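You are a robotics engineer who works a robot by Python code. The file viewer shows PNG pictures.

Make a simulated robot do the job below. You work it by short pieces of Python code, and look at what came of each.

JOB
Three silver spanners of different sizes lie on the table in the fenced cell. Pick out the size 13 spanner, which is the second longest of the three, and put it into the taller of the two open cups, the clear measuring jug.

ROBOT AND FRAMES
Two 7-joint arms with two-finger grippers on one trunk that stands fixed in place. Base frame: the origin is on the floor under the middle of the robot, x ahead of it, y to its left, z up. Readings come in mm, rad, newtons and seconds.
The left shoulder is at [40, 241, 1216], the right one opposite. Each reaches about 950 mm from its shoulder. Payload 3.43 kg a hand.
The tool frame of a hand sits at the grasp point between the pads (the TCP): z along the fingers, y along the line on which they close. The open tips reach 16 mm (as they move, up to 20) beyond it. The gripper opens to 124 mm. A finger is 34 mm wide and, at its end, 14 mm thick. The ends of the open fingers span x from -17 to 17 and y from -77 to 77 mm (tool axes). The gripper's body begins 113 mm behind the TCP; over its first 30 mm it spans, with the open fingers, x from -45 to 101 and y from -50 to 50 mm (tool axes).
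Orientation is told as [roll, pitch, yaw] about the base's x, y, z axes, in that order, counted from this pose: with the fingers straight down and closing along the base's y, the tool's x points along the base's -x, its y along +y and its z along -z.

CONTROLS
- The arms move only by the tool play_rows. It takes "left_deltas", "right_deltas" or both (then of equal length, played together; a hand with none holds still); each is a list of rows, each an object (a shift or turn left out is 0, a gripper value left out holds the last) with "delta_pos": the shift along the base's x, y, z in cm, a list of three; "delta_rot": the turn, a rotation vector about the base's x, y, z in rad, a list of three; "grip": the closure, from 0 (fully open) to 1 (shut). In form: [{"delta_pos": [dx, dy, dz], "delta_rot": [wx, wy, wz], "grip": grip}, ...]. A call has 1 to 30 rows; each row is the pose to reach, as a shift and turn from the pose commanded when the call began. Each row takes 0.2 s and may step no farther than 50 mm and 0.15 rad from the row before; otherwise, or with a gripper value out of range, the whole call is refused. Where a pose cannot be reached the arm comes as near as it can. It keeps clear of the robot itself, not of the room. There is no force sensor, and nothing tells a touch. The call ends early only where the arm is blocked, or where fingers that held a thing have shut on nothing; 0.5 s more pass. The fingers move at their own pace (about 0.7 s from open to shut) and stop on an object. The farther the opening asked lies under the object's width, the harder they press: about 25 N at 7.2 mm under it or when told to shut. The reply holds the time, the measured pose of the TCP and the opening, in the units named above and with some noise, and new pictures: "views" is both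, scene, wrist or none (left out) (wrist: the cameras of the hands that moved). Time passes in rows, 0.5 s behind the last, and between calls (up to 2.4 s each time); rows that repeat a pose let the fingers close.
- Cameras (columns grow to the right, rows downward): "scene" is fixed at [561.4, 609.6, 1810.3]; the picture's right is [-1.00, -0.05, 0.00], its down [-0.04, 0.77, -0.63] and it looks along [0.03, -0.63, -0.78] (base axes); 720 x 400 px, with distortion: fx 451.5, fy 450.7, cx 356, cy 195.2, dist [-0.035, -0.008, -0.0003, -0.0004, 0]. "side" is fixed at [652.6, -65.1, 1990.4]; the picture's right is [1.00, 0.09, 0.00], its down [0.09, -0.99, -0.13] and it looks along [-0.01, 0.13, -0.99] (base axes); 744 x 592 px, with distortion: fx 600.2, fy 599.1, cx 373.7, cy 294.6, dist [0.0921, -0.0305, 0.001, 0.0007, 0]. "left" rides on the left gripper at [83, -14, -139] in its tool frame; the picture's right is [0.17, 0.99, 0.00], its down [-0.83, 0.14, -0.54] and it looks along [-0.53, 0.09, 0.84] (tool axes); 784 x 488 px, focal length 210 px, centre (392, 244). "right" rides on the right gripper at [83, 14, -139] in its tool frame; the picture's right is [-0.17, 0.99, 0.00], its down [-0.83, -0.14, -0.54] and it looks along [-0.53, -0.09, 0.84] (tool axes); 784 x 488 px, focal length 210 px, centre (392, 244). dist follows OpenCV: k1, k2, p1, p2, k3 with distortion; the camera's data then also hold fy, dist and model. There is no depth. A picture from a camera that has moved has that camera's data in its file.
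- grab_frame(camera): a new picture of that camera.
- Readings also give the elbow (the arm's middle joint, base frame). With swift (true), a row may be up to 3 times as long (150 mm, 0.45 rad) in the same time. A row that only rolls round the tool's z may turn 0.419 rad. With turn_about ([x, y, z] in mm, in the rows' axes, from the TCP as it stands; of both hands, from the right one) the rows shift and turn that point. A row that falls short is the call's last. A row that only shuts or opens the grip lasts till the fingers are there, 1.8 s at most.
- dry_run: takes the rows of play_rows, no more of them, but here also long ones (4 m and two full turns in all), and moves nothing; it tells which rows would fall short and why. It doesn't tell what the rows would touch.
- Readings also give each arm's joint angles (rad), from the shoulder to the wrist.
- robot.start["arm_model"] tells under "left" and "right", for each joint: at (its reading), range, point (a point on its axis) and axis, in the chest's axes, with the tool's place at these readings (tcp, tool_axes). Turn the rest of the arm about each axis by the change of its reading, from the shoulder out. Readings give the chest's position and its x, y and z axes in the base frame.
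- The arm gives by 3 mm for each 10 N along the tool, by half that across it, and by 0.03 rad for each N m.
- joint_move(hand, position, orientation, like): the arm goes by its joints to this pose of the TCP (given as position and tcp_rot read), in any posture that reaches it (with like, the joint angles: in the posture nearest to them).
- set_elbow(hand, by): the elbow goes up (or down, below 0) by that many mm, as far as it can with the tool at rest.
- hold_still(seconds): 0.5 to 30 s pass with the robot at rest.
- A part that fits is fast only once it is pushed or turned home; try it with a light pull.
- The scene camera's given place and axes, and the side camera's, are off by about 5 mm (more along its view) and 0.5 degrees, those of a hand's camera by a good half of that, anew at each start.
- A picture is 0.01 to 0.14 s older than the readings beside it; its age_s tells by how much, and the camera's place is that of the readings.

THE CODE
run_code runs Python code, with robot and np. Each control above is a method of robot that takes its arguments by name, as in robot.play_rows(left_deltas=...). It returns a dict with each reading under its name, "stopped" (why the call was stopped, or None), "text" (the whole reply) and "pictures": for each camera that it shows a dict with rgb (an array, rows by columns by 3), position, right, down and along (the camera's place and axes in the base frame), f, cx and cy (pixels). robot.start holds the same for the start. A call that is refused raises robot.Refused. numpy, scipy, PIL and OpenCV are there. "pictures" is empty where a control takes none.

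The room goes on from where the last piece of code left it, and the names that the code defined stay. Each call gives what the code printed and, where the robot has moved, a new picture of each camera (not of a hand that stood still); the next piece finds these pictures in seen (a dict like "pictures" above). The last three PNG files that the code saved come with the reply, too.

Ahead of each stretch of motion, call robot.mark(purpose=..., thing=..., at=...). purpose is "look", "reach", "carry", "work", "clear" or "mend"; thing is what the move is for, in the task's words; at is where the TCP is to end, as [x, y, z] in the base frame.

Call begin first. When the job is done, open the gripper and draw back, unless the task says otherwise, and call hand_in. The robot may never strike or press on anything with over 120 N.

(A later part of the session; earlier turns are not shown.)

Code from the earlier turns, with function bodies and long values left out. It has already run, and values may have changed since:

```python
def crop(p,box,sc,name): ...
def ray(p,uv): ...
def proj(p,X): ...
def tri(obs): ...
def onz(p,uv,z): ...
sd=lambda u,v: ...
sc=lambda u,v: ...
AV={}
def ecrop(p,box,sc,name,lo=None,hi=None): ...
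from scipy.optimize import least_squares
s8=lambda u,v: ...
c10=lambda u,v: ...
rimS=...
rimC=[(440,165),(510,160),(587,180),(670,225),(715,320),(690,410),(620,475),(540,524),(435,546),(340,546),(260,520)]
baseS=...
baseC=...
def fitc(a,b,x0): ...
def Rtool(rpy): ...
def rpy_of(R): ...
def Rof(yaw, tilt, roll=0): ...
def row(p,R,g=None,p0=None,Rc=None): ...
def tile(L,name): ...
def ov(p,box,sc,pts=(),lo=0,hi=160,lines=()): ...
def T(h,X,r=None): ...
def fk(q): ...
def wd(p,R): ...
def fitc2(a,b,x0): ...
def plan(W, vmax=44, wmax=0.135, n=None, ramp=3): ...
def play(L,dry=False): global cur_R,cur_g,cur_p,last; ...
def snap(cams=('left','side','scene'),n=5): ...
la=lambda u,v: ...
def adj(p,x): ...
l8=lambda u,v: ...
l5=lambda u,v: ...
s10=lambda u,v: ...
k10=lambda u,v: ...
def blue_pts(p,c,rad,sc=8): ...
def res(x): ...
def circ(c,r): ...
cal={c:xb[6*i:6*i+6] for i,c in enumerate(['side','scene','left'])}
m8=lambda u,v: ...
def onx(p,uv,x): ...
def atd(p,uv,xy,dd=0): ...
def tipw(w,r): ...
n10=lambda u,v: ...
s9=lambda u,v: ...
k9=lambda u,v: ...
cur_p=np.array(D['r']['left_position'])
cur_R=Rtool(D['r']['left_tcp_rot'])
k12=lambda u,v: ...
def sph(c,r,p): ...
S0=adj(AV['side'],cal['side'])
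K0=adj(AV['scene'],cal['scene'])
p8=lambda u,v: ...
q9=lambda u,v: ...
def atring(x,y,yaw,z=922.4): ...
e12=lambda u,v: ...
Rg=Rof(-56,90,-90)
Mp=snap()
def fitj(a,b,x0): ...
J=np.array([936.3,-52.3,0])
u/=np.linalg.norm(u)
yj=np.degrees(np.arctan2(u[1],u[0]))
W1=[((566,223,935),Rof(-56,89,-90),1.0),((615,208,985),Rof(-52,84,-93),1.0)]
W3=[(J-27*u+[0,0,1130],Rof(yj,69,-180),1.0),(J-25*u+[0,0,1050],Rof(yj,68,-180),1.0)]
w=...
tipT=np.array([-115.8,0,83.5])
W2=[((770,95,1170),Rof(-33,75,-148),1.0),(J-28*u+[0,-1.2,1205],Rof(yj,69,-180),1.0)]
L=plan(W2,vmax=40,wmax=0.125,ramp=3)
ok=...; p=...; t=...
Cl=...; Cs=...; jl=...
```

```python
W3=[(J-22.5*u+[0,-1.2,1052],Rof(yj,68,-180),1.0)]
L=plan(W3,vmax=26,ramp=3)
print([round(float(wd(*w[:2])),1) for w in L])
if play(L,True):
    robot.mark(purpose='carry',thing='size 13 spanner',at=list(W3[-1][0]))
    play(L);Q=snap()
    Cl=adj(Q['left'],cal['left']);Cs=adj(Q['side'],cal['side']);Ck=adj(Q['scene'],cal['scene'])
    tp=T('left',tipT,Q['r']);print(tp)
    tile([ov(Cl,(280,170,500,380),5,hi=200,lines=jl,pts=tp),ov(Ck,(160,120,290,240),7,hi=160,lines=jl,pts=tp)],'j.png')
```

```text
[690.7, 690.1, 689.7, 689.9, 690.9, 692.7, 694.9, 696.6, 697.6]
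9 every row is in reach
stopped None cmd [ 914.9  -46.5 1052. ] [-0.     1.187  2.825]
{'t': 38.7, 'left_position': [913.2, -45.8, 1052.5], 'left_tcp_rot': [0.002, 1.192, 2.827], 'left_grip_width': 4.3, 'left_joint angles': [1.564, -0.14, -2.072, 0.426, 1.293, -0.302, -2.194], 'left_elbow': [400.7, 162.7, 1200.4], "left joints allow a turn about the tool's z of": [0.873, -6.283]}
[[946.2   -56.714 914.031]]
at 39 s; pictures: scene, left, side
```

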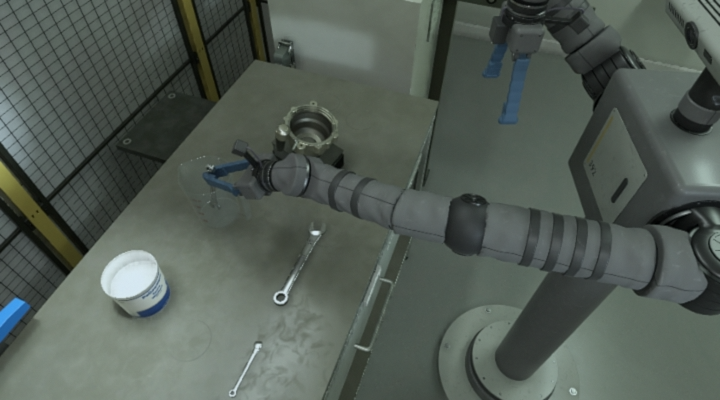

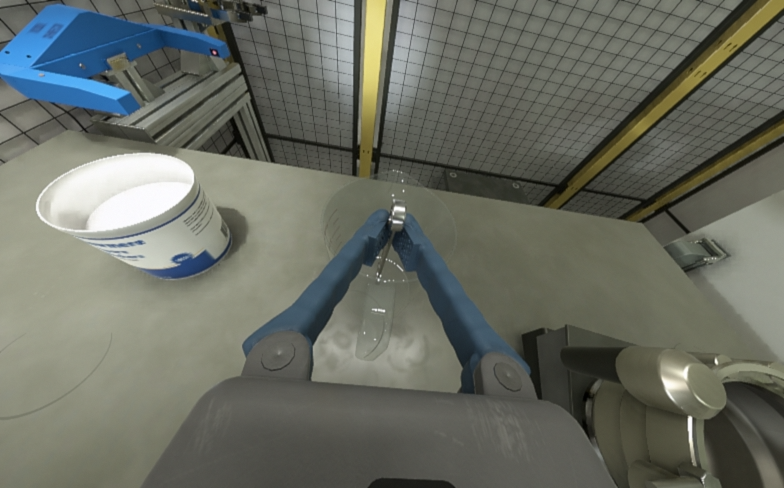

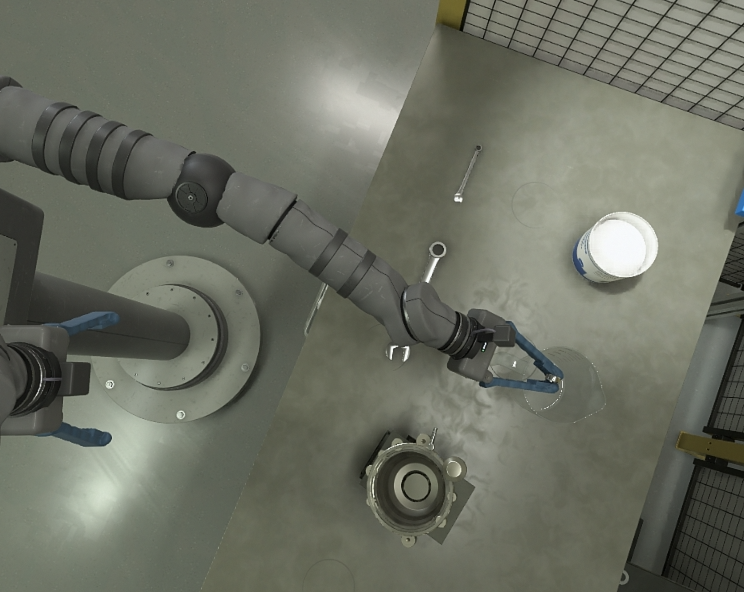

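View /workdir/runs/start0/j.png

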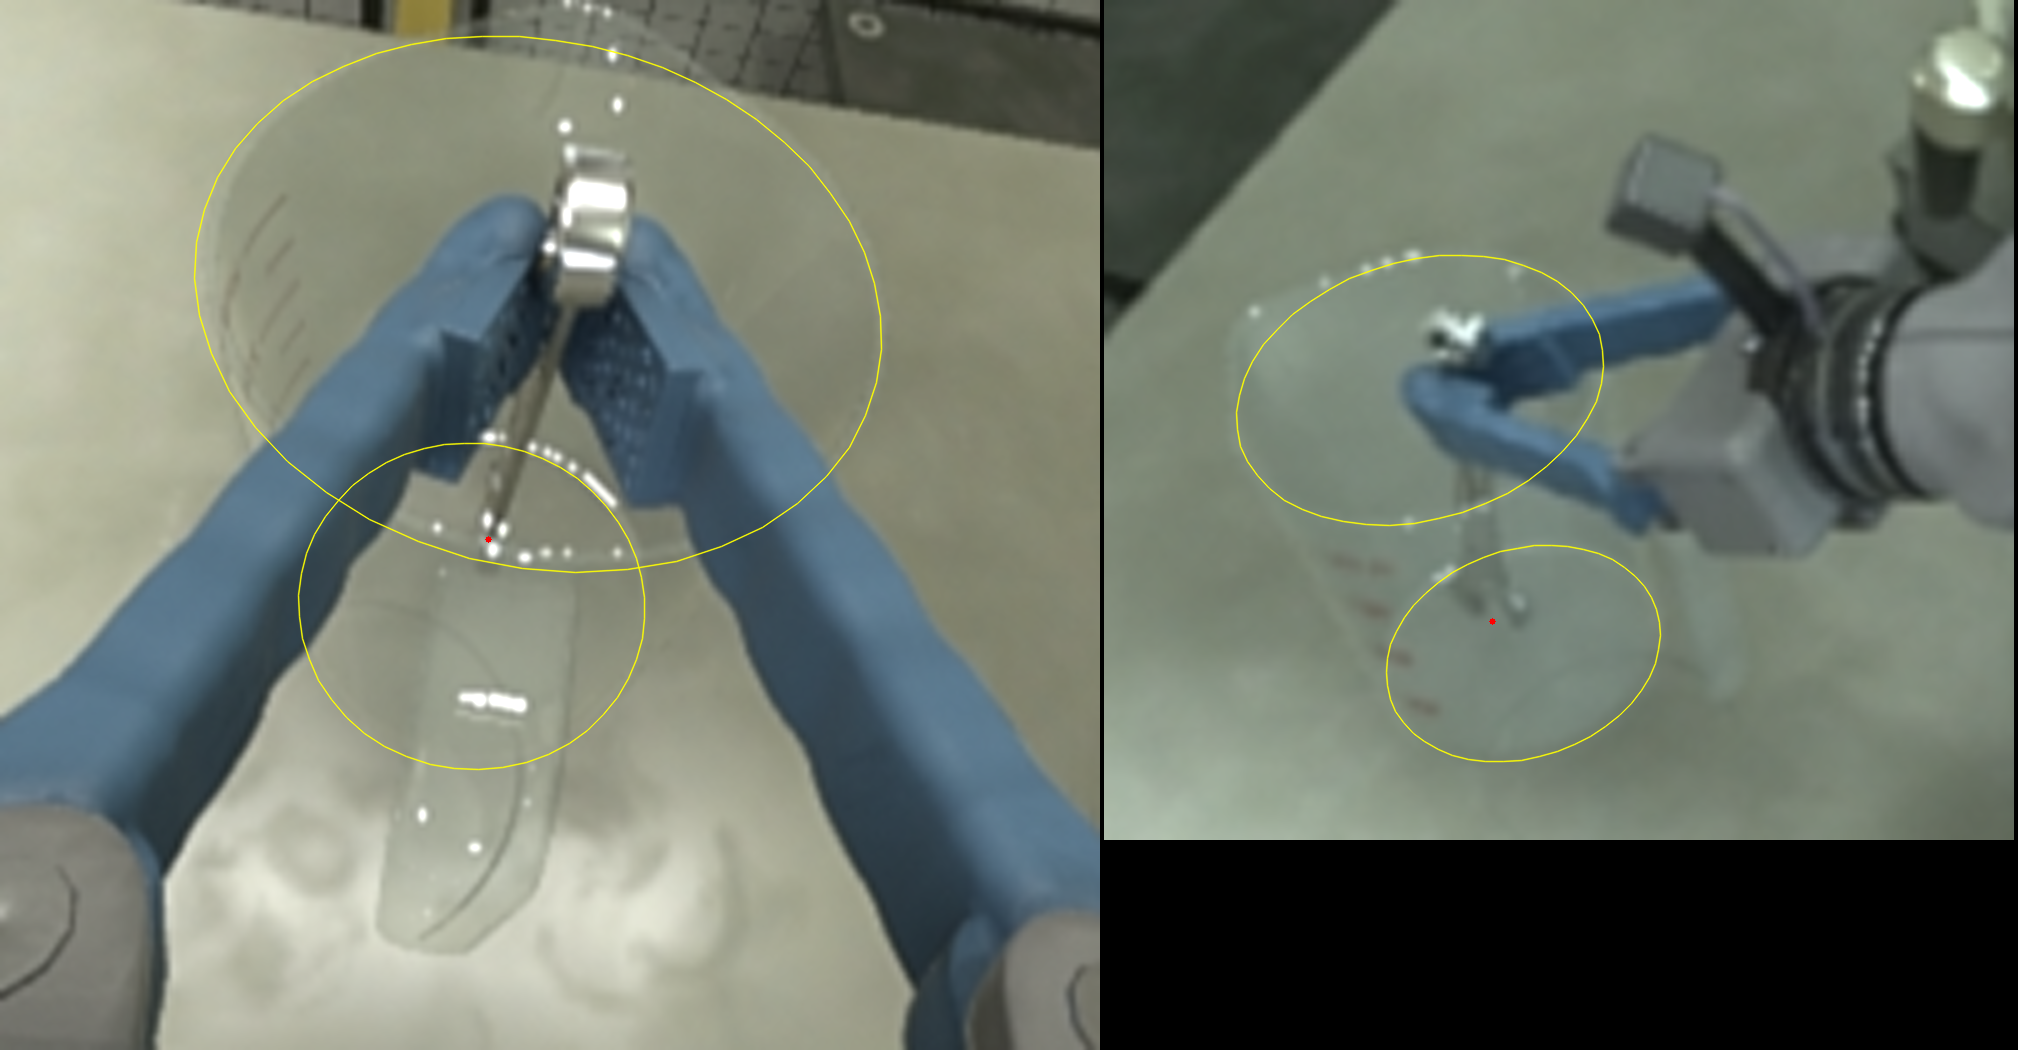

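```python
robot.mark(purpose='clear',thing='size 13 spanner',at=[760,60,1200])
p=cur_p.copy();R=cur_R.copy()
play([(p,R,1-12.5/124.1),(p+[0,0,2],R,1-22/124.1),(p+[0,0,5],R,1-30/124.1),(p+[0,0,9],R,1-36/124.1)])
U=snap()
Cl=adj(U['left'],cal['left']);Cs=adj(U['side'],cal['side']);Ck=adj(U['scene'],cal['scene'])
tile([ov(Cl,(280,170,500,380),4,hi=200),ov(Ck,(160,120,290,240),7,hi=160)],'k.png')
```

```text
stopped None cmd [ 914.9  -46.5 1061. ] [-0.     1.187  2.825]
{'t': 40.2, 'left_position': [914.5, -46.0, 1061.7], 'left_tcp_rot': [0.002, 1.192, 2.827], 'left_grip_width': 36.2, 'left_joint angles': [1.578, -0.133, -2.063, 0.438, 1.307, -0.316, -2.203], 'left_elbow': [396.5, 163.2, 1204.0], "left joints allow a turn about the tool's z of": [0.873, -5.585]}
at 40 s; pictures: scene, left, side, k.png
```

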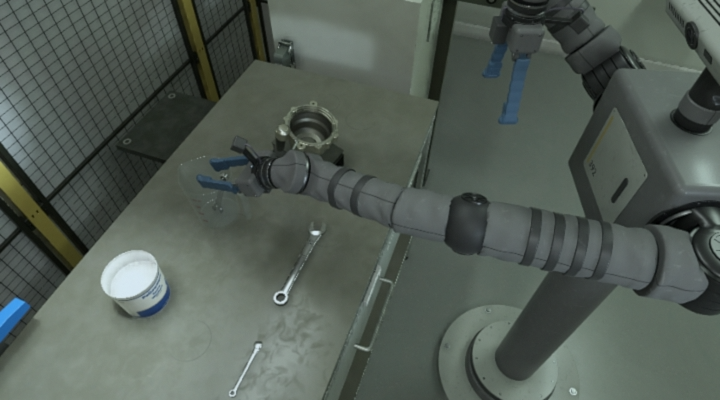

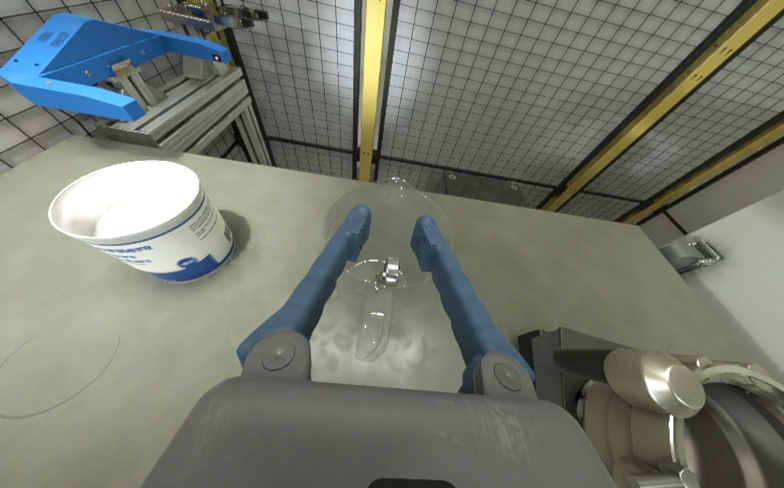

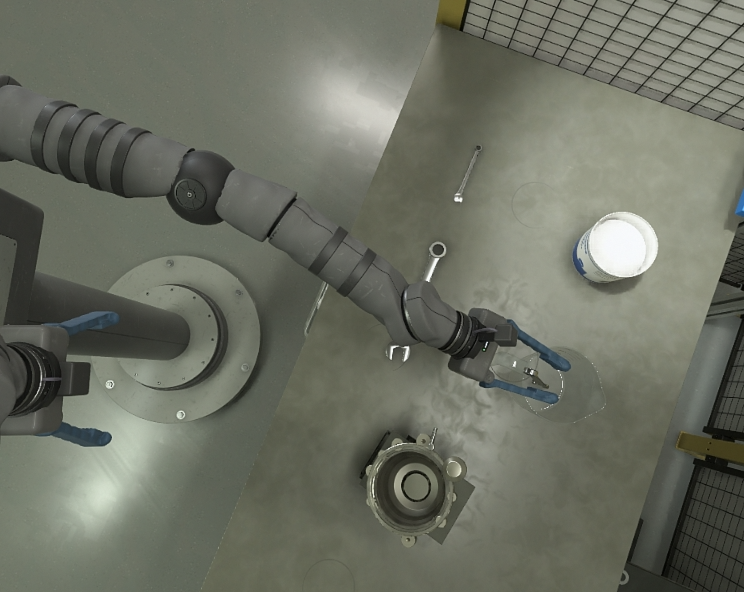

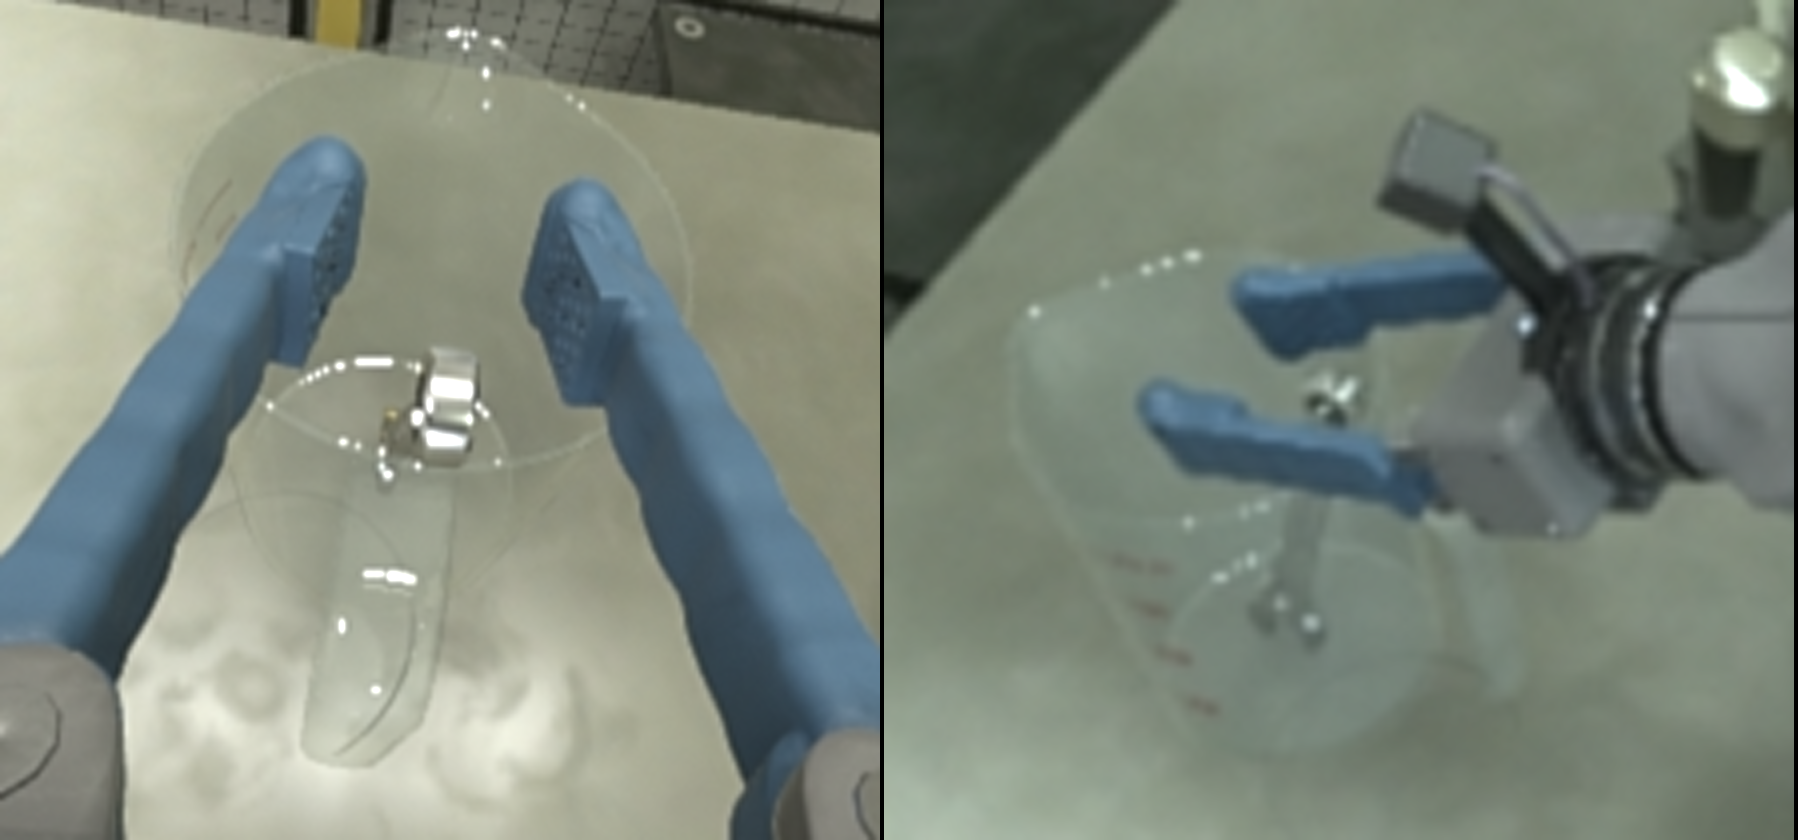

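```python
L=plan([(cur_p-14*u+[0,0,70],cur_R,0.6),(cur_p-170*u+[0,0,150],Rof(yj,62,-180),0.0)],vmax=40,ramp=2)
if play(L,True):
    robot.mark(purpose='clear',thing='size 13 spanner',at=list(L[-1][0]))
    play(L);V=snap()
    tile([ov(AV['side'],(350,130,680,560),2,hi=220),ov(V['side'],(350,130,680,560),2,hi=220),ov(V['scene'],(160,130,270,245),6,hi=160)],'l.png')
```

```text
8 every row is in reach
stopped None cmd [ 753.4    6.4 1211. ] [-0.     1.082  2.825]
{'t': 42.3, 'left_position': [754.1, 6.8, 1209.5], 'left_tcp_rot': [0.005, 1.084, 2.833], 'left_grip_width': 124.0, 'left_joint angles': [2.122, 0.339, -2.066, 1.545, 1.225, -0.799, -1.58], 'left_elbow': [350.4, 340.1, 1390.4], "left joints allow a turn about the tool's z of": [1.745, -4.887]}
at 42 s; pictures: scene, left, side, l.png
```

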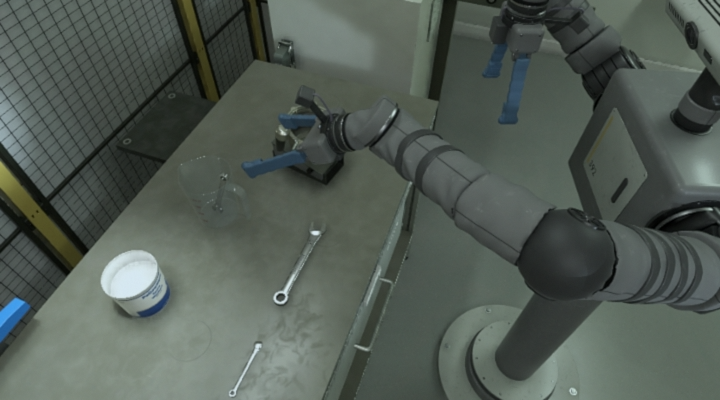

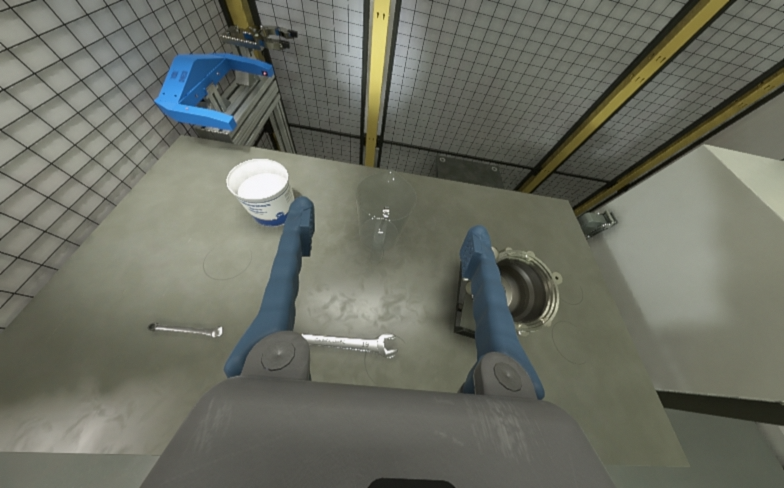

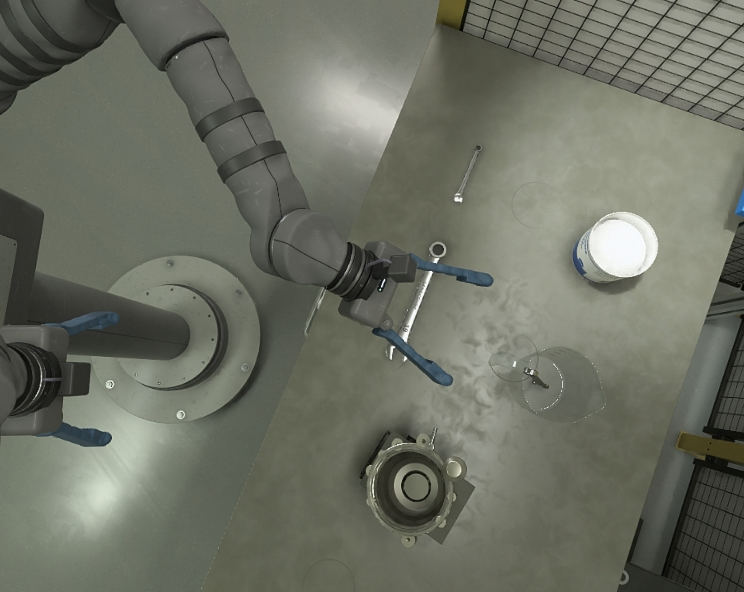

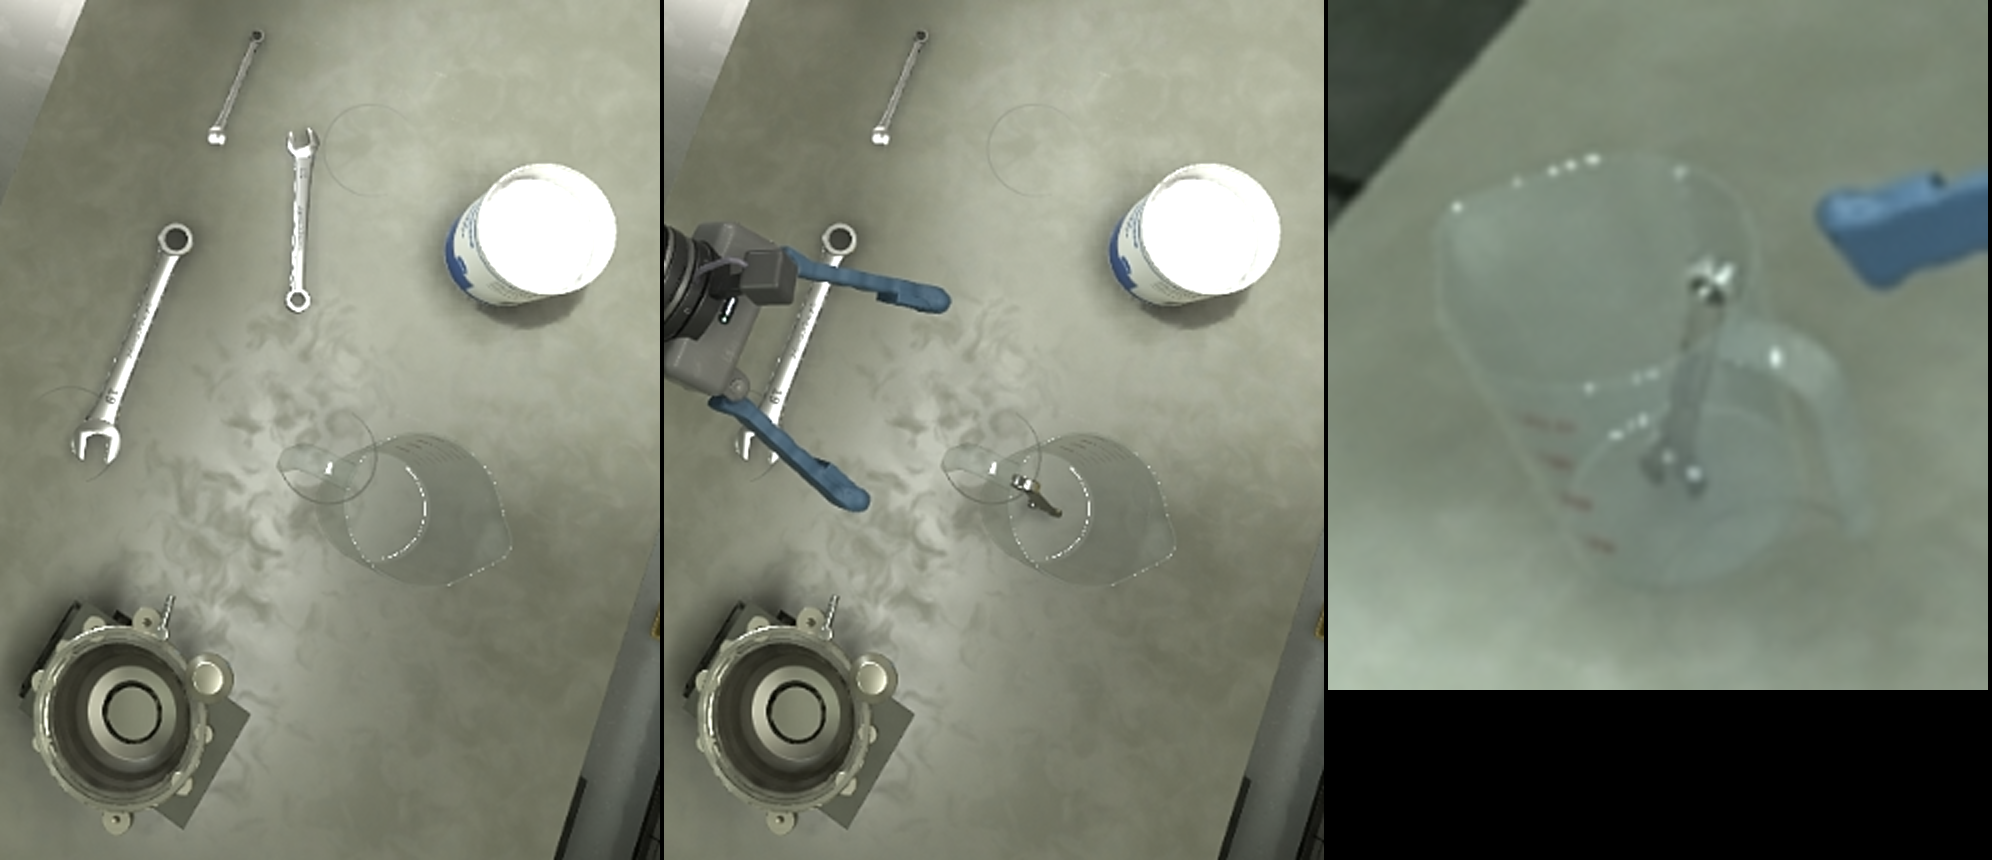

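Request:
hand_in()

```text
Handed in.
```

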